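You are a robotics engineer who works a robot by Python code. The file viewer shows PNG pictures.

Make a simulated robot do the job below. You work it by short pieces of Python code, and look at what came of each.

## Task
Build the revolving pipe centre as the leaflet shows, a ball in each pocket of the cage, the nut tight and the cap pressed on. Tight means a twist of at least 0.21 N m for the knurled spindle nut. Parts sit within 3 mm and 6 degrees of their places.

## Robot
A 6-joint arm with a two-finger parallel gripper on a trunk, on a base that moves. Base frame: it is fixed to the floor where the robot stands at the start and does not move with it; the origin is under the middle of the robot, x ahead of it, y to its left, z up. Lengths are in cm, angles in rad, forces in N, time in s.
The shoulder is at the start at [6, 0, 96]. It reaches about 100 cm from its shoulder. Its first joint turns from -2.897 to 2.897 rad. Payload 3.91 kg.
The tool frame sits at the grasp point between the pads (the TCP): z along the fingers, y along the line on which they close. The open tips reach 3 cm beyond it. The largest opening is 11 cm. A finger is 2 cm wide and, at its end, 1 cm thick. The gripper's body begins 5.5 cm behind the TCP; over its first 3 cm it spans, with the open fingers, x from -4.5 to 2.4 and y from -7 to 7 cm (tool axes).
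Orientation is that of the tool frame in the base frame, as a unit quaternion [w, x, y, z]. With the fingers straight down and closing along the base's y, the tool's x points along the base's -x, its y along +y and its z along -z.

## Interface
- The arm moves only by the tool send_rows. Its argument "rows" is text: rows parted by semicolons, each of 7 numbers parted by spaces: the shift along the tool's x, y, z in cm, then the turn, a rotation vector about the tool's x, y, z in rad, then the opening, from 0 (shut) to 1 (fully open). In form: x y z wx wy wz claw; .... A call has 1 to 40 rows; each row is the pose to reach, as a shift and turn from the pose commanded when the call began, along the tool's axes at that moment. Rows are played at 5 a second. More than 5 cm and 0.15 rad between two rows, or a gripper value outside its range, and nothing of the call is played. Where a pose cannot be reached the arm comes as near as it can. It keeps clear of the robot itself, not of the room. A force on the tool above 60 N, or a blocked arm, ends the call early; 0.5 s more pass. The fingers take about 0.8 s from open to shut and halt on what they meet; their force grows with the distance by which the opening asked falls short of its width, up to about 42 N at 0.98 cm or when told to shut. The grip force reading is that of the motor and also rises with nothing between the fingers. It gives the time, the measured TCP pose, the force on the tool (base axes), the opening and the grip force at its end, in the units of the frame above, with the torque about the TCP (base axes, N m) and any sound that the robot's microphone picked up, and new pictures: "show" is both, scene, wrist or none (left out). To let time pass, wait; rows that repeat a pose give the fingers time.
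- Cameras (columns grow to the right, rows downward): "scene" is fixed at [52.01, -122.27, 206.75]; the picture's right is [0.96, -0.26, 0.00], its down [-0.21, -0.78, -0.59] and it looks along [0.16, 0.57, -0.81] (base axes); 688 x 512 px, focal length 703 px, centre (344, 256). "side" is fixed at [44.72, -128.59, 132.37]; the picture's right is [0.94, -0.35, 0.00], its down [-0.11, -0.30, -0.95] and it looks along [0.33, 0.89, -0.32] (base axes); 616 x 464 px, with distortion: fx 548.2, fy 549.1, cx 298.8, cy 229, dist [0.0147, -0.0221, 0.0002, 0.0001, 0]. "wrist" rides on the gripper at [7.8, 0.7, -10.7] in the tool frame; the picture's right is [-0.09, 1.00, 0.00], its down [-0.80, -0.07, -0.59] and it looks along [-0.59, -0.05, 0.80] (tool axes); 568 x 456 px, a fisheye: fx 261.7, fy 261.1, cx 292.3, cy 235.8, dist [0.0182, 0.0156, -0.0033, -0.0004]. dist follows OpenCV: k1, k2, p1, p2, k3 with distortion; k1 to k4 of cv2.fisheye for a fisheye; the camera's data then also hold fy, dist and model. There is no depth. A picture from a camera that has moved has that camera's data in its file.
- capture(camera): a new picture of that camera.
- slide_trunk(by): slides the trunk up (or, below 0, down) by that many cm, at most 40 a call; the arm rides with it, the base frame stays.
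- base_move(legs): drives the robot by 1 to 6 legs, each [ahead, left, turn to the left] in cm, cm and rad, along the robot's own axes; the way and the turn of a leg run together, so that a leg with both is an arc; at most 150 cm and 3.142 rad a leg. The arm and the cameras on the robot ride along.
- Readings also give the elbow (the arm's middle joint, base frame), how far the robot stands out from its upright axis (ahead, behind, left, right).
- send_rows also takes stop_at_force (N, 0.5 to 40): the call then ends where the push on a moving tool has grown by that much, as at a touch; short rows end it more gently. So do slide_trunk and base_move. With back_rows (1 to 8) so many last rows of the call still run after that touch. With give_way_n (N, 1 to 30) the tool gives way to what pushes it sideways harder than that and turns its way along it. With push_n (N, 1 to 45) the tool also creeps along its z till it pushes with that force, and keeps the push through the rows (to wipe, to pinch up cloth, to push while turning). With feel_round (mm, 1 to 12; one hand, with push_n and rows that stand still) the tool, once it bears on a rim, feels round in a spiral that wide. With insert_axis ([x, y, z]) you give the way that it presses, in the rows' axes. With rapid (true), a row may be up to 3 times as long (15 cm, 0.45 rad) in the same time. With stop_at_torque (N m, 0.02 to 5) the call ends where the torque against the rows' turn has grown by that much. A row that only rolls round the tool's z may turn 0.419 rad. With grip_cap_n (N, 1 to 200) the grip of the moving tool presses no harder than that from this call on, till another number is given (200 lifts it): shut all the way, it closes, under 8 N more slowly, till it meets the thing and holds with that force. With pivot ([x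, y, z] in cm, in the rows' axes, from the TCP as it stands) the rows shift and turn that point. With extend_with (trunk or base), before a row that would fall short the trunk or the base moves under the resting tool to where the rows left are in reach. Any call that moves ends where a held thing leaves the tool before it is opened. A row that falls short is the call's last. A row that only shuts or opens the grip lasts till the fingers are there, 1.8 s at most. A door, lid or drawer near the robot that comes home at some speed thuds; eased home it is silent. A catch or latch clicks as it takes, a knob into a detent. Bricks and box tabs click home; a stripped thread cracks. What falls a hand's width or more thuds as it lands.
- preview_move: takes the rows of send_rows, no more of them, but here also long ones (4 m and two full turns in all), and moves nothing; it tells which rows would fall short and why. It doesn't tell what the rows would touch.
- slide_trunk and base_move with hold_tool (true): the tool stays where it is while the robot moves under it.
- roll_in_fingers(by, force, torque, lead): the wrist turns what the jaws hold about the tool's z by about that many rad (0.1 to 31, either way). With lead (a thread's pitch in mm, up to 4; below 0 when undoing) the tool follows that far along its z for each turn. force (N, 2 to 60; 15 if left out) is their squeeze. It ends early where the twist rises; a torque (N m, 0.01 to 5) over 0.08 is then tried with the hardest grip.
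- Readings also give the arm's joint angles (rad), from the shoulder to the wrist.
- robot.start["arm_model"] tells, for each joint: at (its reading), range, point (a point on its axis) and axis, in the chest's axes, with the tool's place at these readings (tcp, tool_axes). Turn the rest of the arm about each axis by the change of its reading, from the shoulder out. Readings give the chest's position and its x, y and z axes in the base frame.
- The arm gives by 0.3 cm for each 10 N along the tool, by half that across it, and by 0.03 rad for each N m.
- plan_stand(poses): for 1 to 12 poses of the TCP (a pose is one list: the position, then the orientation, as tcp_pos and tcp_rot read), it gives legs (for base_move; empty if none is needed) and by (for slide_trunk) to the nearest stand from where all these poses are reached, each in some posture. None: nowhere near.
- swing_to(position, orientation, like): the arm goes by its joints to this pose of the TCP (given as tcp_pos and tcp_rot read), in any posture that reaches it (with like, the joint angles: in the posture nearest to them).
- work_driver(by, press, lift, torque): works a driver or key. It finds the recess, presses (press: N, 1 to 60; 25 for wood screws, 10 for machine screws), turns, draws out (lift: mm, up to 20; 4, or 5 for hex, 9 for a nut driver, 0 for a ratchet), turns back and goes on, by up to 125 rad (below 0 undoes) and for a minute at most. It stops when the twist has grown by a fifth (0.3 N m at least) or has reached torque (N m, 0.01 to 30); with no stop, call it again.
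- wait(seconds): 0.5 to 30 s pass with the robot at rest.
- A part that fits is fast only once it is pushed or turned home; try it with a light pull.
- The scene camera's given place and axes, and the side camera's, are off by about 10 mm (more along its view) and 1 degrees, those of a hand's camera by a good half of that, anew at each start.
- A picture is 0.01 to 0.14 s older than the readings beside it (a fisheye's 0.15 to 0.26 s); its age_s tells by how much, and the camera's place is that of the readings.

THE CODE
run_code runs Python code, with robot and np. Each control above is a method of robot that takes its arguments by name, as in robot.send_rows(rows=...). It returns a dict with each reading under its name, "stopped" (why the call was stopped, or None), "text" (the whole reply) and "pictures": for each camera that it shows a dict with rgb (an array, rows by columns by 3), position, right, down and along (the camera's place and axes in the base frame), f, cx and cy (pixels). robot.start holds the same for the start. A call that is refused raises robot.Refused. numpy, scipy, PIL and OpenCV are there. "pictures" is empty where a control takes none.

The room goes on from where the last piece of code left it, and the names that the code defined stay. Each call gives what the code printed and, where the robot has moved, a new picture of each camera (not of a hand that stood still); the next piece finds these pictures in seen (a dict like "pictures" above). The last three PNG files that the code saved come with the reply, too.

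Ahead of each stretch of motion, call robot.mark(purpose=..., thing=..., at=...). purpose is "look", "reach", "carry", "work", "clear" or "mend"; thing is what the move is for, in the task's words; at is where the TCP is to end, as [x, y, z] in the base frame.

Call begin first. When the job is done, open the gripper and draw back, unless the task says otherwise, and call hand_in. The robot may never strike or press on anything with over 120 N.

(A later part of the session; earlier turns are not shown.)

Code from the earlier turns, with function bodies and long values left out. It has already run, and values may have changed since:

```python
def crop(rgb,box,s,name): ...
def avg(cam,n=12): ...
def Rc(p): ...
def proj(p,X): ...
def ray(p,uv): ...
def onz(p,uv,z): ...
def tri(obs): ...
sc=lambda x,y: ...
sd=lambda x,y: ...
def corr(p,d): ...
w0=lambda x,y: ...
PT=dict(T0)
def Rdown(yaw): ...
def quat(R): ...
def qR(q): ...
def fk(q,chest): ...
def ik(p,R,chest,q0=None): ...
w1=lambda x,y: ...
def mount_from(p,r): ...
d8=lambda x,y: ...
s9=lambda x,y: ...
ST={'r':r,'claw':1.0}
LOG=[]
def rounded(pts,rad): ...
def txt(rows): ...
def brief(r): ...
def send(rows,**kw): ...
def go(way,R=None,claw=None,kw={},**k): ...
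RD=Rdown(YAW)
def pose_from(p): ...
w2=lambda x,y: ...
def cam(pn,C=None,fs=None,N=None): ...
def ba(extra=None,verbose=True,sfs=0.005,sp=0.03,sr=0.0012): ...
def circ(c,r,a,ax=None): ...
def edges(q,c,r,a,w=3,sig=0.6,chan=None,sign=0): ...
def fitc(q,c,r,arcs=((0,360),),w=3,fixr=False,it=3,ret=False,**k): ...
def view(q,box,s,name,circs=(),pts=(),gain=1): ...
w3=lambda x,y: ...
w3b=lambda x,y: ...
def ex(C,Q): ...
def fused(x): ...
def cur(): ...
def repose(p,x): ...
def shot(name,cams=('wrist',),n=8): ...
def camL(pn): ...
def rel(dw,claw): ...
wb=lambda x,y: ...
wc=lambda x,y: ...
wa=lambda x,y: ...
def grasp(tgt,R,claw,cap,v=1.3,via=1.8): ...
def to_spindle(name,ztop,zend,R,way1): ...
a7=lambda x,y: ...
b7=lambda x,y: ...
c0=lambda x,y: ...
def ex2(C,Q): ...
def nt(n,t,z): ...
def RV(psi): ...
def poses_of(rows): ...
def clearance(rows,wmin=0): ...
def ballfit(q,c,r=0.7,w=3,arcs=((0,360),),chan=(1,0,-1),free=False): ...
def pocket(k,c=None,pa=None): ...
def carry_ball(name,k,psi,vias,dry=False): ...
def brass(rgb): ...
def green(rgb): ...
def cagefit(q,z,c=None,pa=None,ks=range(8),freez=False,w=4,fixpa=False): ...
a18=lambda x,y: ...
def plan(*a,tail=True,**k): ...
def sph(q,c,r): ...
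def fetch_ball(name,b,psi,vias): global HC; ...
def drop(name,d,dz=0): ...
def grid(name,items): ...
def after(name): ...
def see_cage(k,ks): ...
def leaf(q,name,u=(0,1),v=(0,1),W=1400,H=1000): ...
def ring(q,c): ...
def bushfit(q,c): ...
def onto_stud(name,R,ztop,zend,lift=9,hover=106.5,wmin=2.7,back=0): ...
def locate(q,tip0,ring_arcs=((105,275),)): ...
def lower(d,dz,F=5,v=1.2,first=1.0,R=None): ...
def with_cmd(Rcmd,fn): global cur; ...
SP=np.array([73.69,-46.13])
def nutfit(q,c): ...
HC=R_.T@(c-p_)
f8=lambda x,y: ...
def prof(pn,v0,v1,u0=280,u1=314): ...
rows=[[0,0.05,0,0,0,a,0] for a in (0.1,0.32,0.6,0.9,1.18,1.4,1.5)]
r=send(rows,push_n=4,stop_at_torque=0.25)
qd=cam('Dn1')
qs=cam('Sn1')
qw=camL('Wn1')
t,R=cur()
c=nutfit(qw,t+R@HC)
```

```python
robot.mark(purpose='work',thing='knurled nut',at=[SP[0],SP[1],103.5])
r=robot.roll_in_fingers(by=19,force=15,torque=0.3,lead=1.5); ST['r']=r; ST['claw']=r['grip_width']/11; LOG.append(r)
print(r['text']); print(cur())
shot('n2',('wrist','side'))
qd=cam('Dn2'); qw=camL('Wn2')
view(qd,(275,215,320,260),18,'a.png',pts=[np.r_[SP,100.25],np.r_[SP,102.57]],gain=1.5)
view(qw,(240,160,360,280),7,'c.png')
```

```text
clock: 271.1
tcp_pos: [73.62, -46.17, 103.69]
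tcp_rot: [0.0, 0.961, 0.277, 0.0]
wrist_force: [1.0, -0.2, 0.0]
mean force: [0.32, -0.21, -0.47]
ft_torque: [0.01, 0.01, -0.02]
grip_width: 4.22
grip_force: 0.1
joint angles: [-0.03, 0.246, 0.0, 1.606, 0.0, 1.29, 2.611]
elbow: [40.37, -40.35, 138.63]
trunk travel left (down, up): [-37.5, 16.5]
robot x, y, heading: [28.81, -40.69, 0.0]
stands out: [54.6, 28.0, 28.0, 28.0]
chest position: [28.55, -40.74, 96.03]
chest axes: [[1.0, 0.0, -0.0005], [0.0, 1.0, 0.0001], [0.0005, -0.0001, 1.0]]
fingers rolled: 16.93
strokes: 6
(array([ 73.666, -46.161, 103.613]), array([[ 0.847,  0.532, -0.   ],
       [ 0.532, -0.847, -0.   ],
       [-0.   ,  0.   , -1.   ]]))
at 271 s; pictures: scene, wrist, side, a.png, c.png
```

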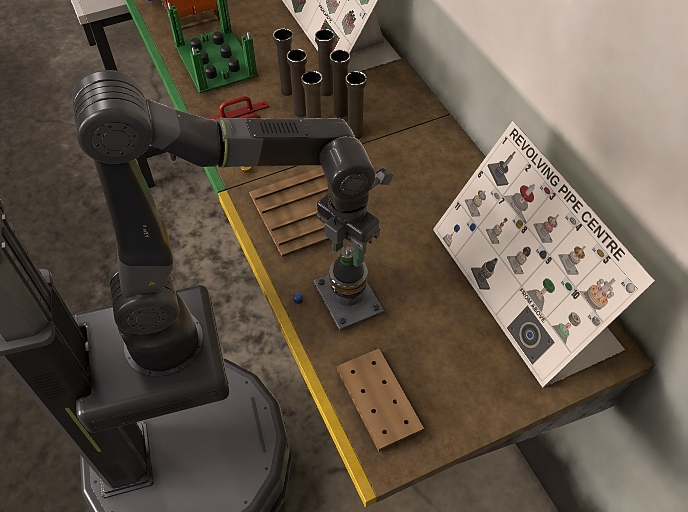

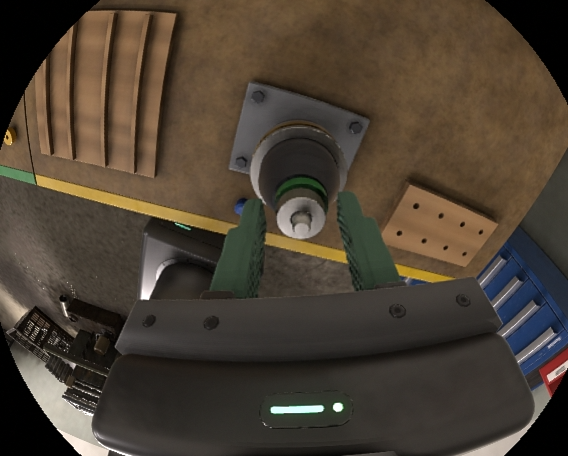

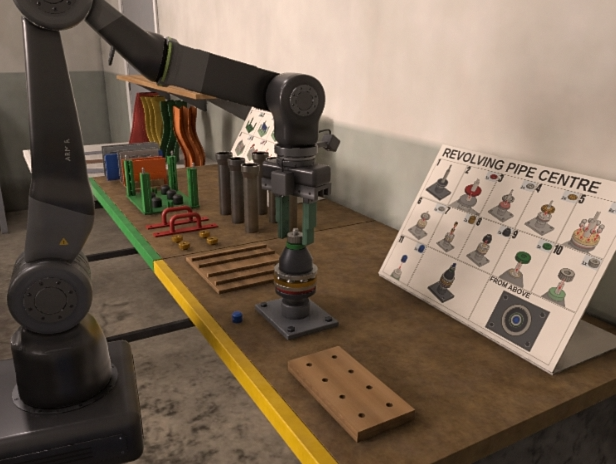

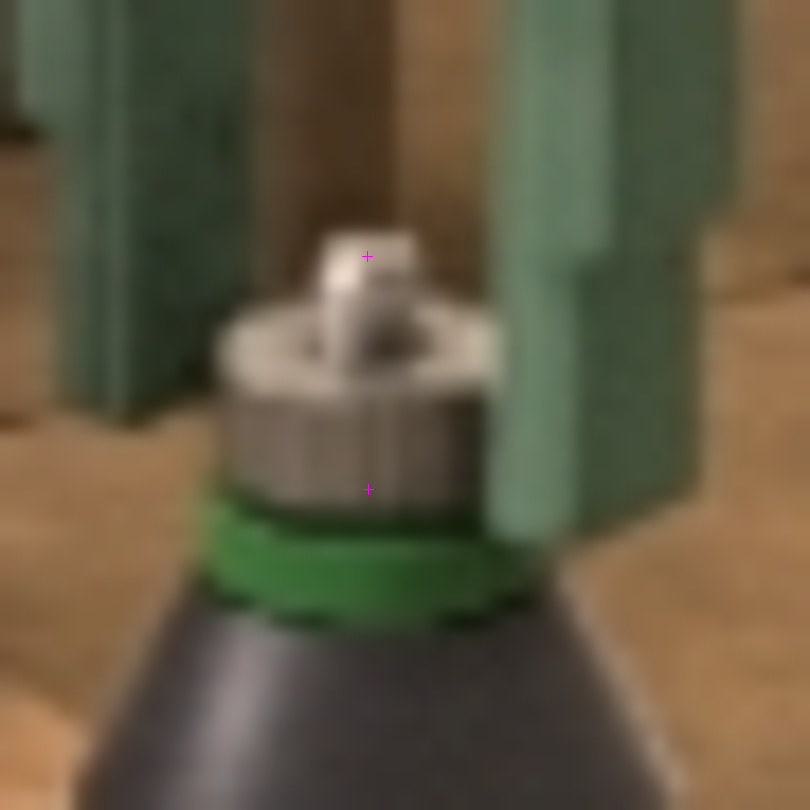

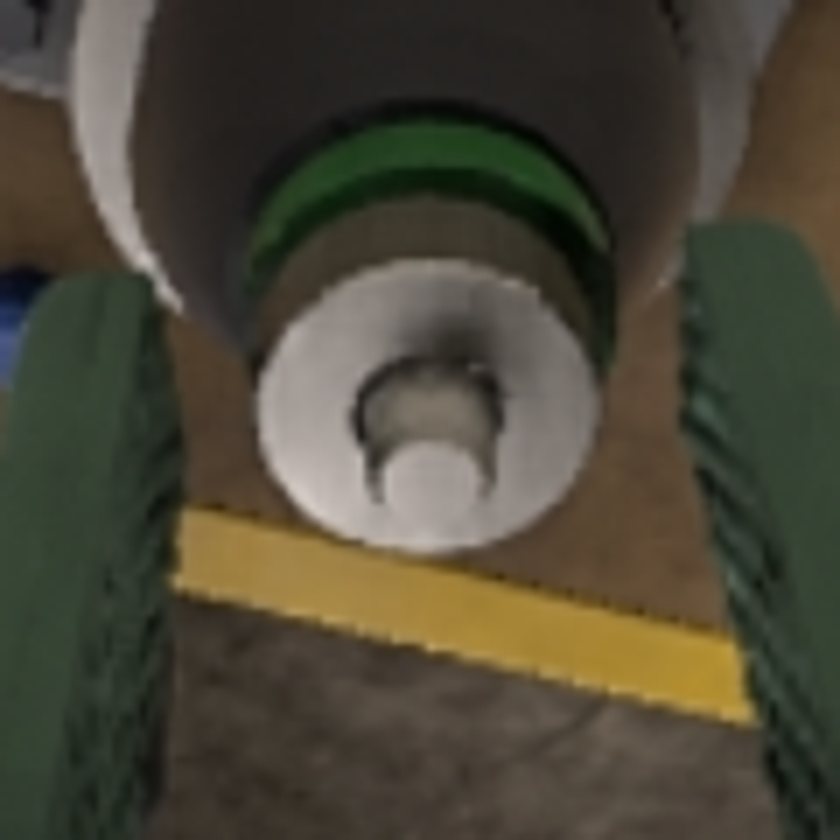

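```python
print({k:v for k,v in r.items() if k not in('text','pictures')})
robot.mark(purpose='work',thing='knurled nut',at=[SP[0],SP[1],103.45])
r=robot.roll_in_fingers(by=12,force=15,torque=0.3,lead=1.5); ST['r']=r; ST['claw']=r['grip_width']/11; LOG.append(r)
print(r['text']); print(cur())
shot('n3',('wrist','side'))
qd=cam('Dn3'); qw=camL('Wn3')
view(qd,(275,215,320,260),18,'a.png',pts=[np.r_[SP,100.25],np.r_[SP,102.57]],gain=1.5)
view(qw,(240,160,360,280),7,'c.png')
```

```text
{'stopped': None, 'clock': 271.1, 'tcp_pos': [73.62, -46.17, 103.69], 'tcp_rot': [0.0, 0.961, 0.277, 0.0], 'wrist_force': [1.0, -0.2, 0.0], 'mean force': [0.32, -0.21, -0.47], 'ft_torque': [0.01, 0.01, -0.02], 'grip_width': 4.22, 'grip_force': 0.1, 'joint angles': [-0.03, 0.246, 0.0, 1.606, 0.0, 1.29, 2.611], 'elbow': [40.37, -40.35, 138.63], 'trunk travel left (down, up)': [-37.5, 16.5], 'robot x, y, heading': [28.81, -40.69, 0.0], 'stands out': [54.6, 28.0, 28.0, 28.0], 'chest position': [28.55, -40.74, 96.03], 'chest axes': [[1.0, 0.0, -0.0005], [0.0, 1.0, 0.0001], [0.0005, -0.0001, 1.0]], 'fingers rolled': 16.93, 'strokes': 6}
clock: 327.2
tcp_pos: [73.65, -46.1, 103.35]
tcp_rot: [0.001, 0.642, 0.767, -0.004]
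wrist_force: [0.2, 0.4, 0.1]
mean force: [-0.47, -0.1, 0.08]
ft_torque: [0.0, -0.02, 0.02]
grip_width: 4.23
grip_force: 0.0
joint angles: [-0.033, 0.248, 0.0, 1.609, -0.005, 1.286, 1.428]
elbow: [40.43, -40.59, 138.86]
trunk travel left (down, up): [-37.5, 16.5]
robot x, y, heading: [28.81, -40.7, 0.0]
stands out: [51.0, 28.0, 28.0, 28.0]
chest position: [28.55, -40.74, 96.03]
chest axes: [[1.0, 0.0, -0.0005], [0.0, 1.0, 0.0001], [0.0005, -0.0001, 1.0]]
fingers rolled: 11.31
strokes: 6
stopped: the twist at the wrist rose to the torque asked for
(array([ 73.688, -46.126, 103.402]), array([[-0.176,  0.984, -0.002],
       [ 0.984,  0.176, -0.006],
       [-0.006, -0.003, -1.   ]]))
at 327 s; pictures: scene, wrist, side, a.png, c.png
```

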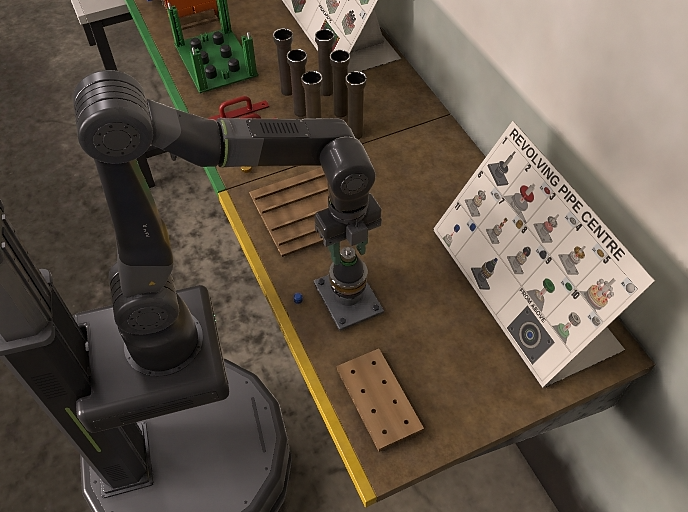

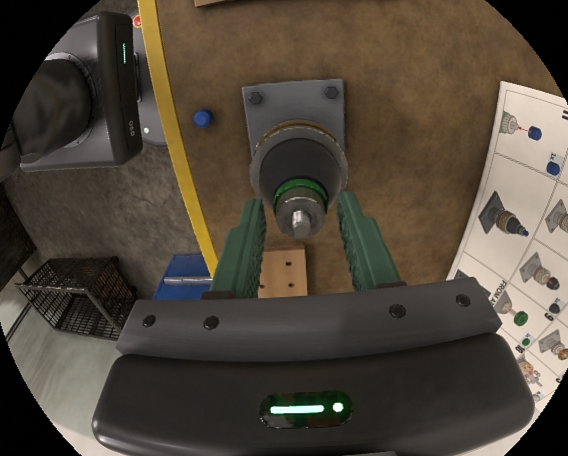

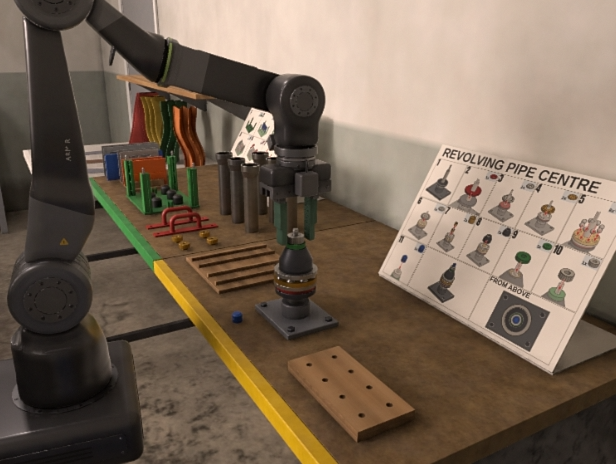

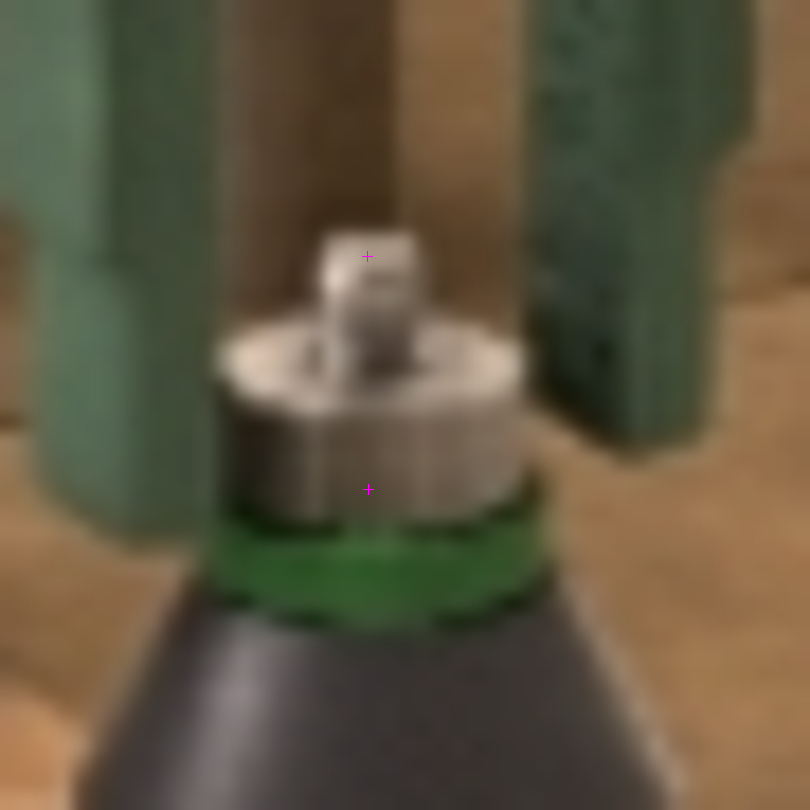

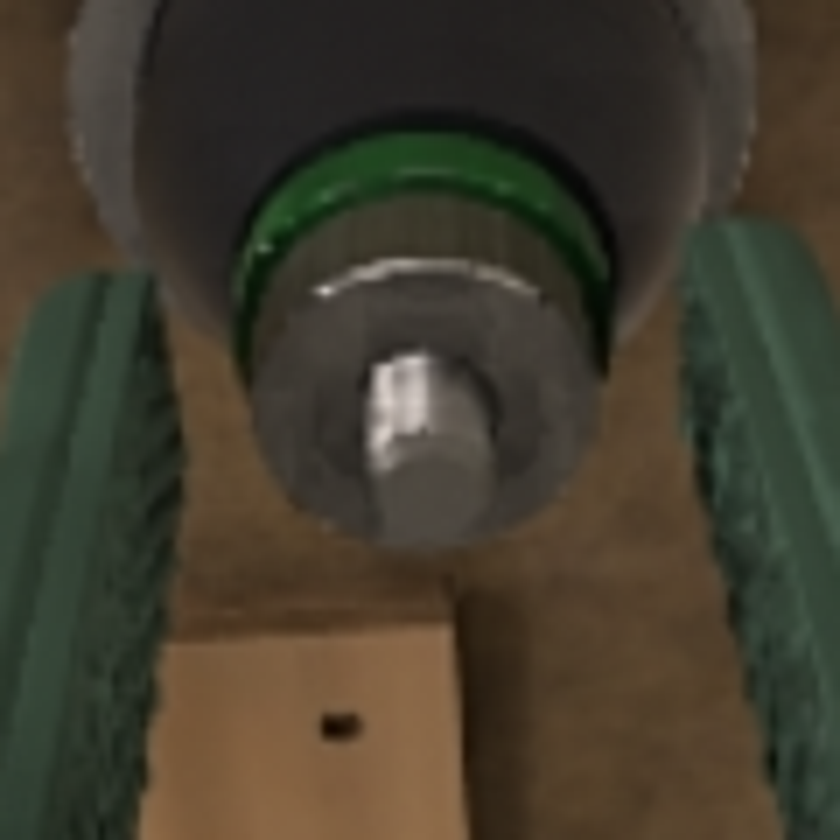

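```python
print(PT['cap'])
cc=np.array(PT['cap'],float)
qw=cam('Wn3'); u=proj(qw,[cc])[0]; print(u)
view(qw,(int(u[0])-22,int(u[1])-22,int(u[0])+22,int(u[1])+22),16,'a.png',circs=[(cc,.9),(np.r_[cc[:2],86],.9)],gain=1.5)
u=proj(qd,[cc])[0]
view(qd,(int(u[0])-18,int(u[1])-14,int(u[0])+18,int(u[1])+22),20,'b.png',circs=[(cc,.9),(np.r_[cc[:2],86],.9)],gain=1.5)
p_,R_=cur()
way=[p_+[0,0,5.5],np.r_[cc[:2],107],np.r_[cc[:2],92.6]]
rows=plan(way,RD,4.0/11,rad=[3,6],rot_span=(0.08,0.8),acc=.7,v1=.15)
print(len(rows),clearance(rows,4.0)); print(robot.preview_move(rows=txt(rows))['text'])
```

```text
[ 63.555 -43.906  87.507]
[200.211 119.641]
25 (1.59, 'f-', 0)
every row is in reach
at 327 s; pictures: scene, wrist, side, a.png, b.png
```

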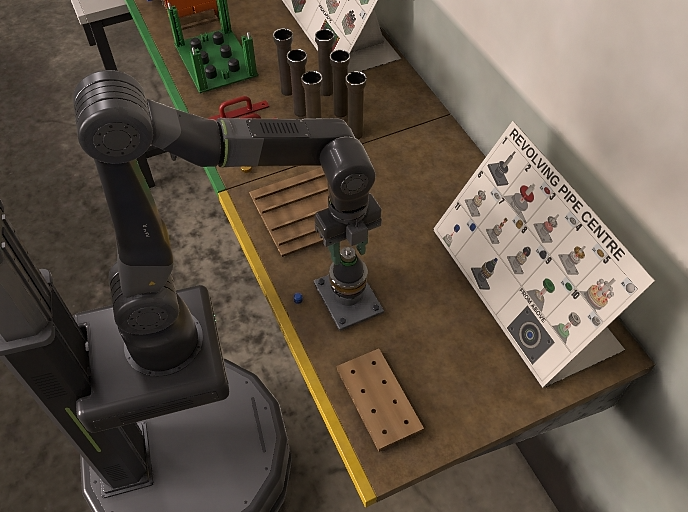

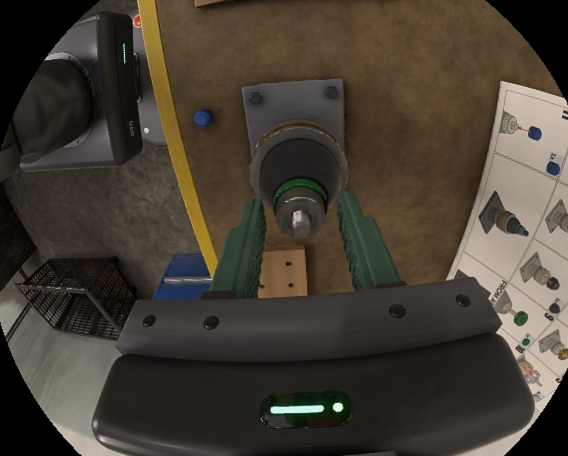

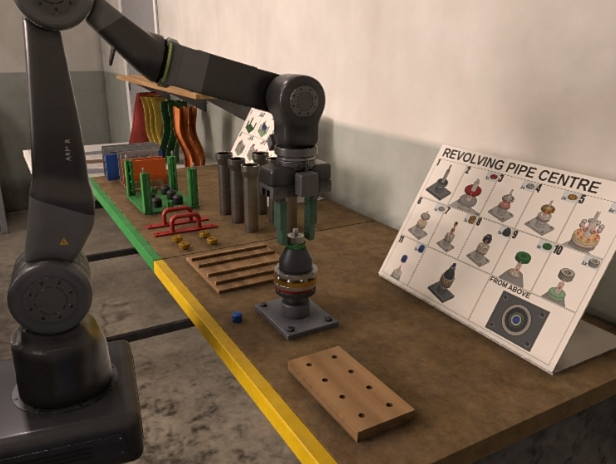

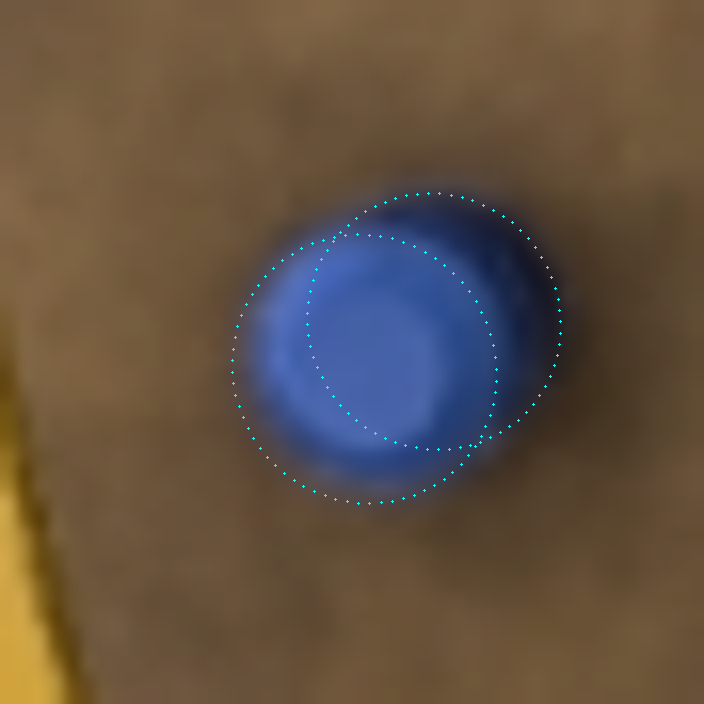

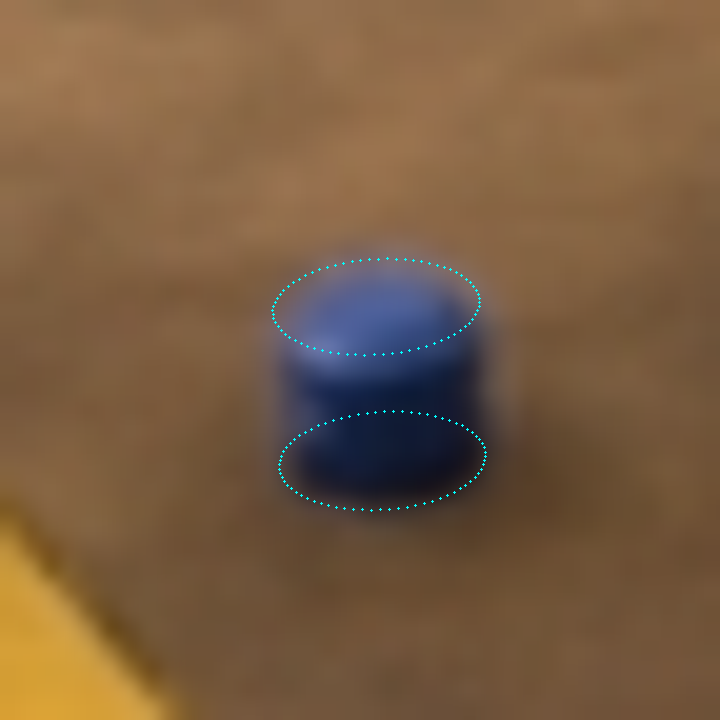

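```python
robot.mark(purpose='reach',thing='blue cap',at=[cc[0],cc[1],89.2])
r=send(rows)
shot('c0',('wrist','side'))
qw=camL('Wc0'); u=proj(qw,[cc])[0]; print(u,cur())
view(qw,(int(u[0])-35,int(u[1])-40,int(u[0])+35,int(u[1])+30),12,'a.png',circs=[(cc,.5),(np.r_[cc[:2],87.15],.9),(np.r_[cc[:2],86],.9)],gain=1.5)
```

```text
t 332.5 pos [63.65, -43.94, 92.62] rot [-0.006 -0.004  0.162] F [0.5, -0.2, -0.2] T [0.02, 0.0, -0.03] w 4.05 gf 0.1 stop None
    ["joints allow a turn about the tool's z of: [2.967, -2.967]"]
[300.025 191.039] (array([ 63.635, -43.925,  92.577]), array([[-0.987, -0.162,  0.005],
       [-0.162,  0.987, -0.005],
       [-0.005, -0.006, -1.   ]]))
at 333 s; pictures: scene, wrist, side, a.png
```

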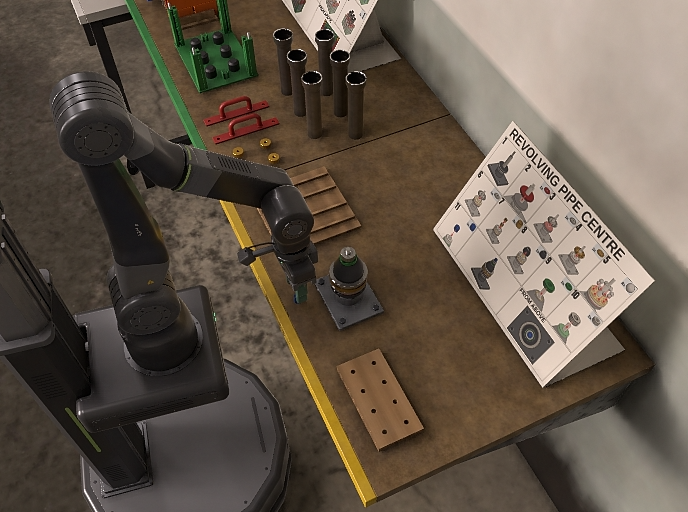

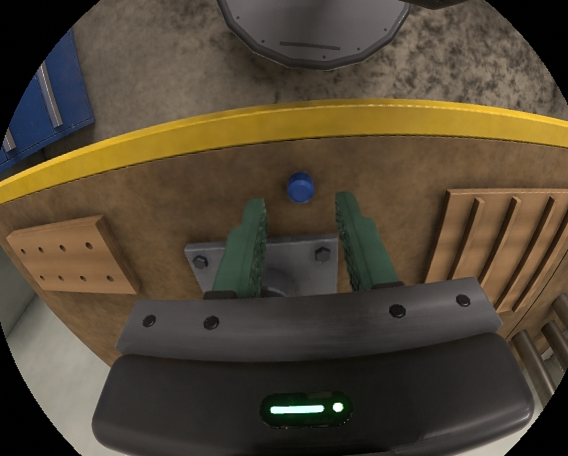

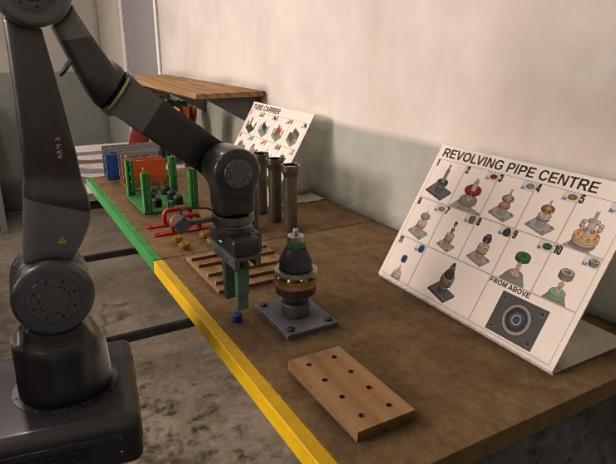

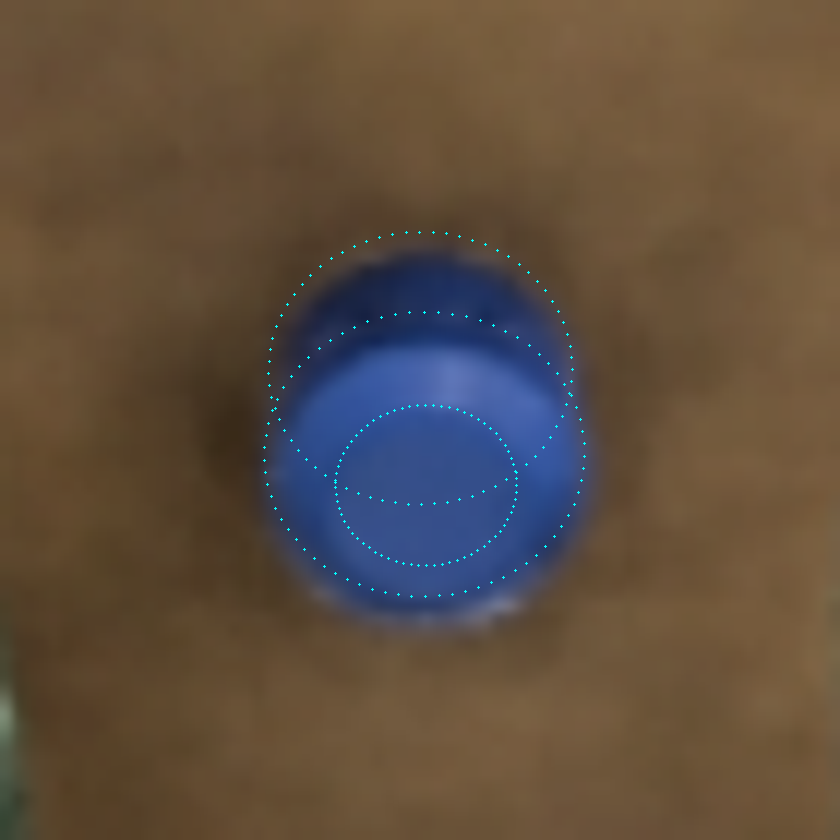

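```python
def capfit(q,c):
    a=fitc(q,c,.9,w=4,chan=[-1,0,1],sign=-1,arcs=((-90,110),),fixr=True)
    b=fitc(q,a[0],.9,w=2,chan=[0,0,1],sign=-1,arcs=((130,250),),fixr=True)
    print(' cap',a,b); return (a[0]+b[0])/2
c1=capfit(qw,np.r_[cc[0]+.15,cc[1]+.03,87.15])
c2=fitc(qw,np.r_[c1[:2],86.0],.9,w=2,chan=[-1,0,1],sign=-1,arcs=((130,250),),fixr=True); print(c2)
print([k for k in PT]); 
qd=cam('Dc0')
view(qw,(170,150,360,290),5,'a.png',circs=[(c1,.9),(np.r_[c1[:2],86],.9)],pts=[PT[k] for k in PT if np.linalg.norm(np.array(PT[k])[:2]-SP)<10],gain=1.5)
t,R=cur()
u=proj(qd,[cc])[0]
tips=[t+R@np.array([sx*1,sy*2.02,2.95]) for sx in(-1,1) for sy in (-1,1)]
view(qd,(int(u[0])-22,int(u[1])-28,int(u[0])+22,int(u[1])+16),20,'b.png',circs=[(c1,.9),(np.r_[c1[:2],86],.9)],pts=tips,gain=1.5)
```

```text
cap (array([ 63.726, -43.873,  87.15 ]), 0.9, 0.007) (array([ 63.766, -43.87 ,  87.15 ]), 0.9, 0.007)
(array([ 63.709, -43.87 ,  86.   ]), 0.9, 0.007)
['red', 'race1', 'race2', 'cage', 'tip', 'cap', 'cone', 'bushA', 'bushB', 'green', 'nut', 'b0', 'b1', 'b2', 'b3', 'b4', 'b5', 'b6', 'b7', 'bolt0', 'bolt1', 'bolt2', 'flange', 'shoulder', 'bolt3', 'trayA', 'trayB', 'blkA', 'blkB', 'blkC', 'blkD']
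at 333 s; pictures: a.png, b.png
```

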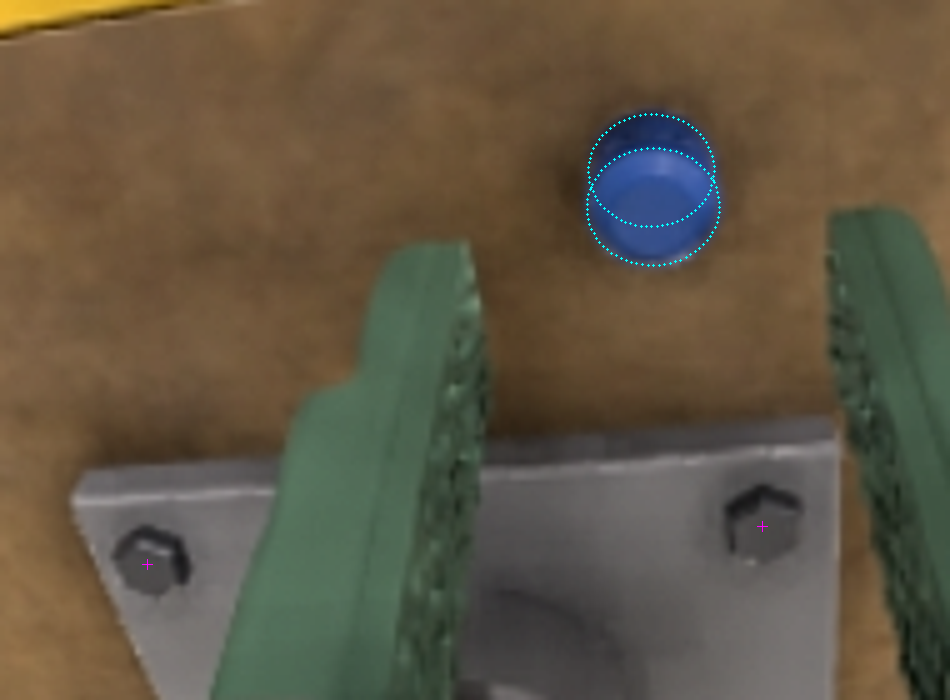

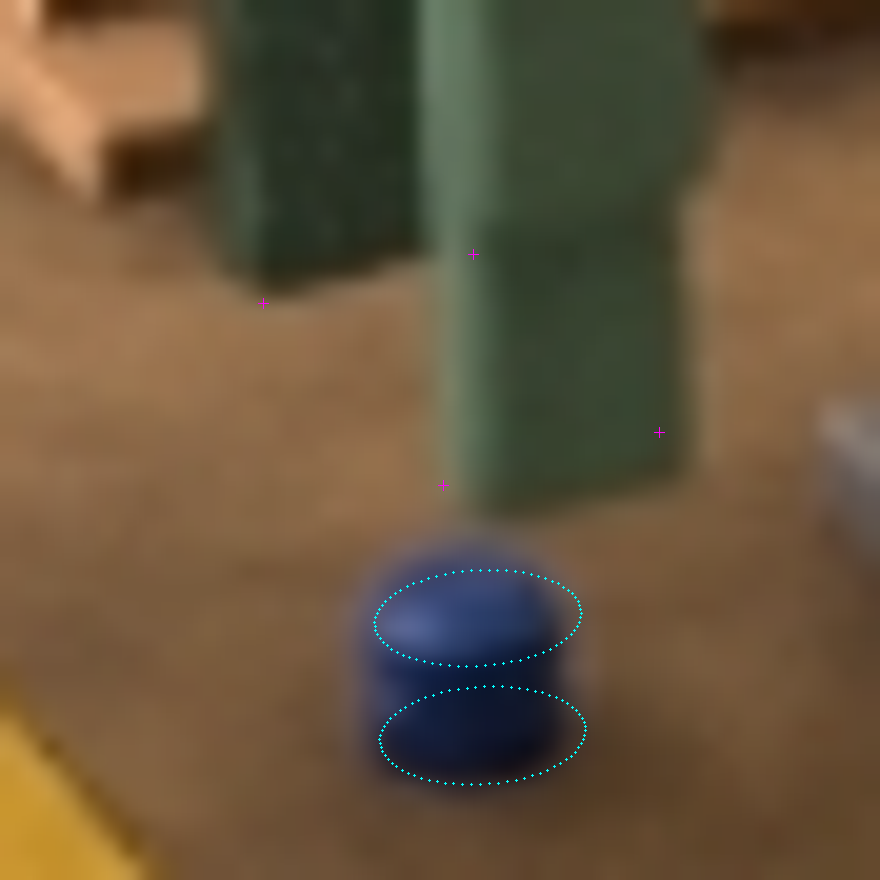

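```python
tg=np.array([63.64,-43.89,89.27])
robot.mark(purpose='reach',thing='blue cap',at=list(tg))
r=grasp(tg,RD,3.4/11,32)
shot('c1',('wrist','side'))
qw=camL('Wc1'); t,R=cur(); print(t,R)
c1=capfit(qw,np.r_[tg[:2],87.15]); print(R.T@(c1-t))
u=proj(qw,[c1])[0]
view(qw,(int(u[0])-45,int(u[1])-45,int(u[0])+45,int(u[1])+45),9,'a.png',circs=[(c1,.9),(np.r_[c1[:2],86],.9)],gain=1.5)
qd=cam('Dc1'); u=proj(qd,[cc])[0]
view(qd,(int(u[0])-22,int(u[1])-28,int(u[0])+22,int(u[1])+16),20,'b.png',circs=[(np.r_[tg[:2],86],.9)],gain=1.5)
```

```text
t 335.3 pos [63.37, -43.9, 89.28] rot [0.006 0.004 0.162] F [-0.1, -0.5, 1.3] T [-0.01, 0.0, -0.02] w 1.7 gf 28.5 stop None
    ['mean force: [-0.27, -0.46, 0.54]', "joints allow a turn about the tool's z of: [2.967, -2.967]"]
[ 63.486 -43.862  89.285] [[-0.987 -0.162 -0.004]
 [-0.162  0.987  0.006]
 [ 0.003  0.006 -1.   ]]
 cap (array([ 63.594, -43.813,  87.15 ]), 0.9, 0.007) (array([ 63.655, -43.846,  87.15 ]), 0.9, 0.013)
[-0.149 -0.004  2.135]
at 335 s; pictures: scene, wrist, side, a.png, b.png
```

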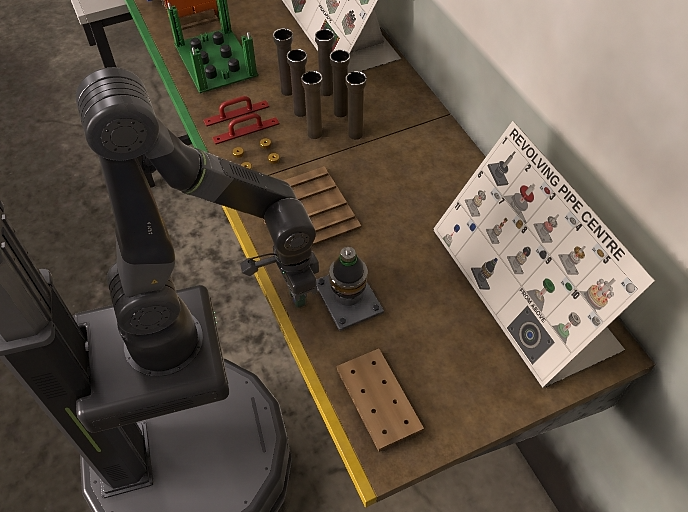

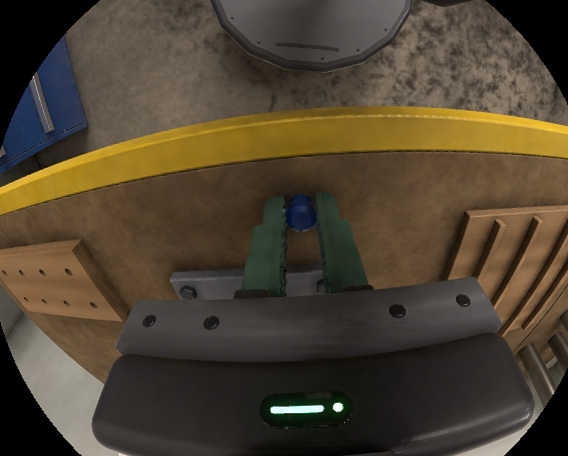

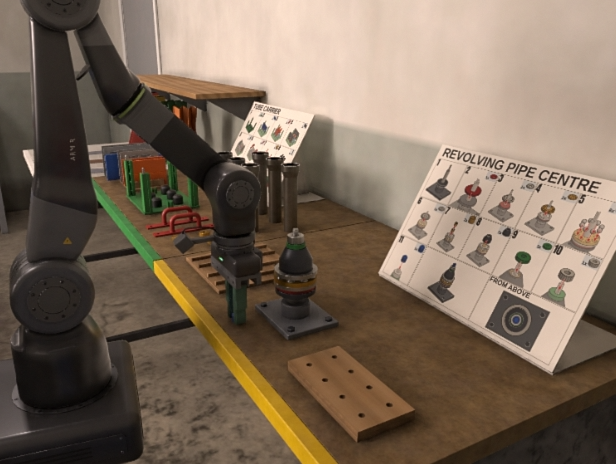

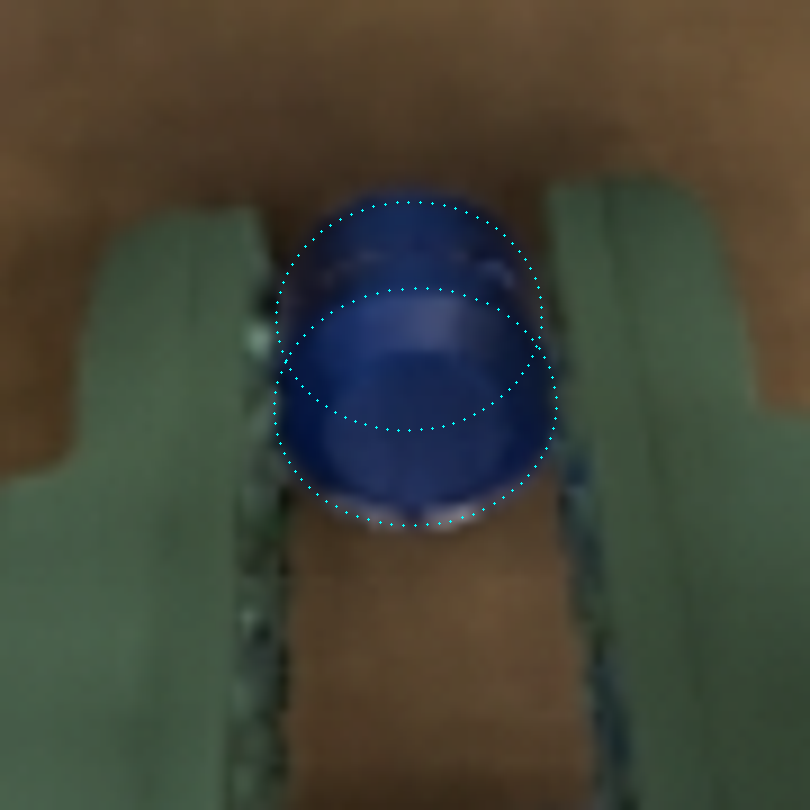

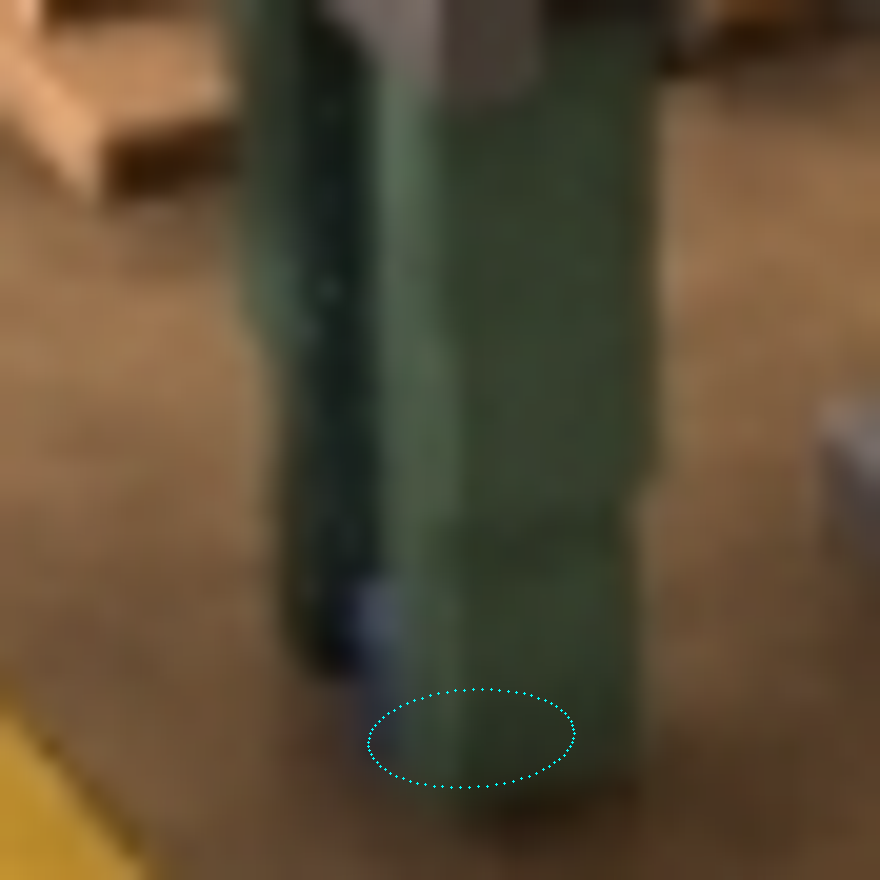

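```python
cb=fitc(qw,np.r_[c1[:2],86.0],.9,w=3,chan=[-1,0,1],sign=-1,arcs=((140,240),),fixr=True); print(cb,R.T@(cb[0]-t))
HC=np.array([-0.08,0.0,3.28])
r=onto_stud('blue cap',RD,103.25,101.4,lift=11,hover=105.6,wmin=1.7)
shot('c2',('wrist','side'))
qw=camL('Wc2'); t,R=cur(); print(t,R); hb=t+R@HC; print('cap bottom',hb)
u=proj(qw,[hb])[0]
view(qw,(int(u[0])-45,int(u[1])-55,int(u[0])+45,int(u[1])+35),9,'a.png',circs=[(hb,.9),(np.r_[SP,101.4],1.41)],gain=1.5)
qd=cam('Dc2')
view(qd,(275,205,320,250),18,'b.png',circs=[(hb,.9),(np.r_[SP,101.4],1.41)],gain=1.5)
```

```text
(array([ 63.558, -43.831,  86.   ]), 0.9, 0.009) [-0.088 -0.002  3.285]
14 (1.04, 'f+', 13)
t 338.4 pos [73.61, -46.24, 106.49] rot [0.002 0.    0.156] F [-0.4, -0.4, -0.1] T [0.0, -0.02, -0.02] w 1.7 gf 28.9 stop None
    ["joints allow a turn about the tool's z of: [3.142, -2.793]"]
[ 73.656 -46.211 106.517] [[-0.988 -0.156 -0.   ]
 [-0.156  0.988  0.002]
 [-0.     0.002 -1.   ]]
cap bottom [ 73.734 -46.193 103.237]
at 338 s; pictures: scene, wrist, side, a.png, b.png
```

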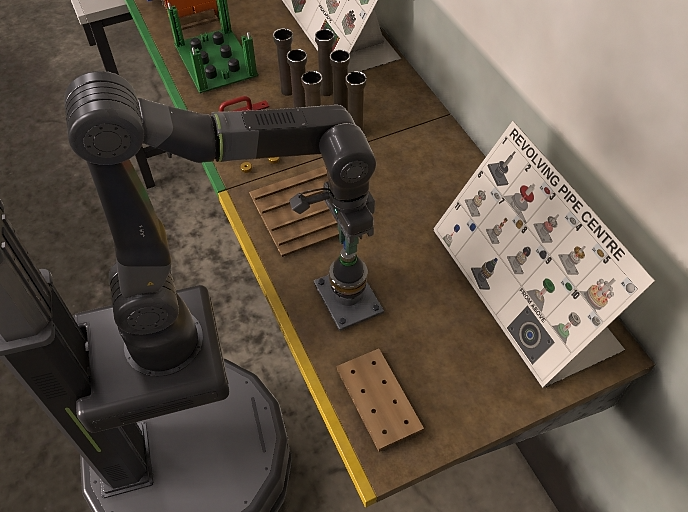

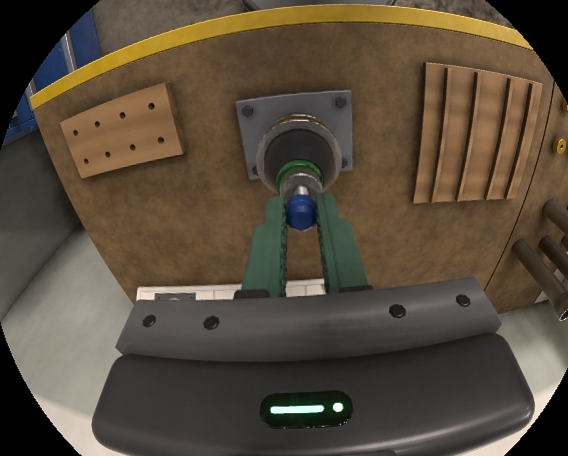

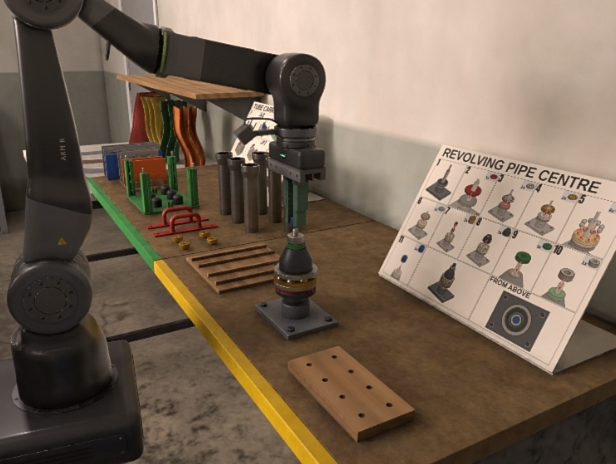

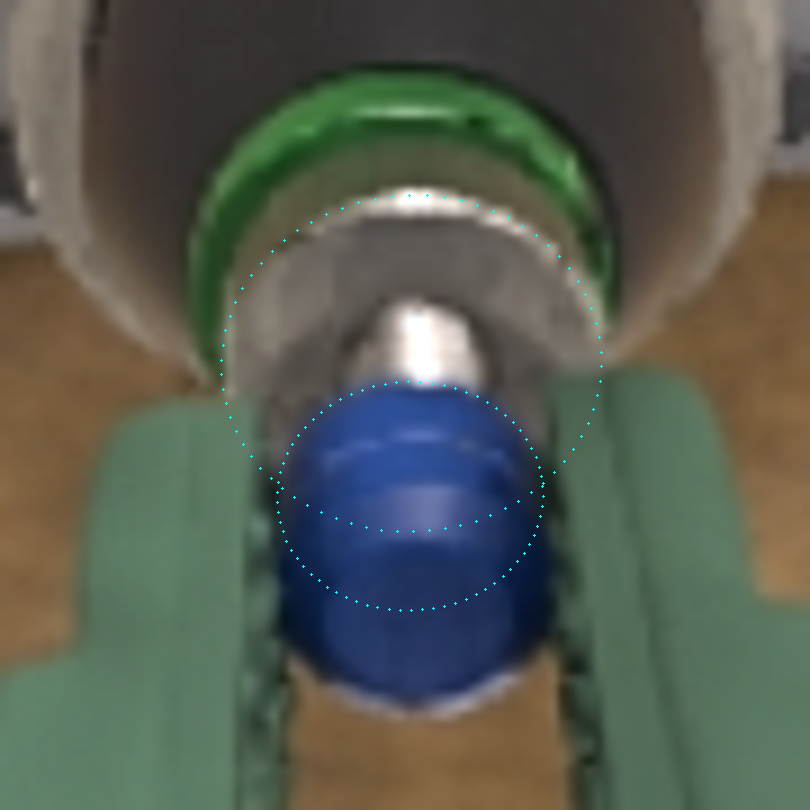

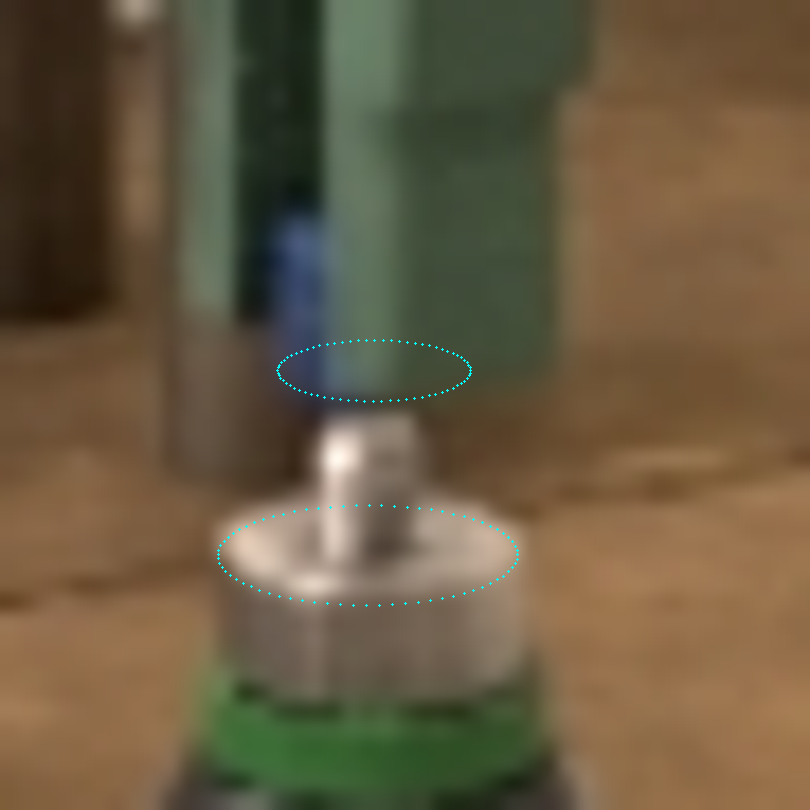

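```python
print(SP)
robot.mark(purpose='work',thing='blue cap',at=[t[0],t[1]+.04,104.7])
r=lower(np.array([0.0,0.045]),-2.0,F=7,v=0.6,first=0.4,R=RD)
shot('c3',('wrist','side'))
qw=camL('Wc3'); t,R=cur(); hb=t+R@HC; print('cap bottom',hb)
u=proj(qw,[hb])[0]
view(qw,(int(u[0])-45,int(u[1])-55,int(u[0])+45,int(u[1])+35),9,'a.png',circs=[(hb,.9),(np.r_[SP,101.4],1.41)],gain=1.5)
qd=cam('Dc3')
view(qd,(275,205,320,250),18,'b.png',circs=[(hb,.9),(np.r_[SP,101.4],1.41)],gain=1.5)
```

```text
[ 73.69 -46.13]
t 339.9 pos [73.6, -46.12, 105.25] rot [0.004 0.006 0.156] F [-3.0, -0.2, -1.4] T [0.01, 0.12, -0.01] w 1.7 gf 28.8 stop stopped in row 5: the force on the tool changed by as much as was asked; the commanded pose now lies on the row's line, as far along as the tool got
    ["joints allow a turn about the tool's z of: [3.142, -2.793]", 'heard: snap', "stopped in row 5: the force on the tool changed by as much as was asked; the commanded pose now lies on the row's line, as far along as the tool got"]
cap bottom [ 73.707 -46.137 101.94 ]
at 340 s; pictures: scene, wrist, side, a.png, b.png
```

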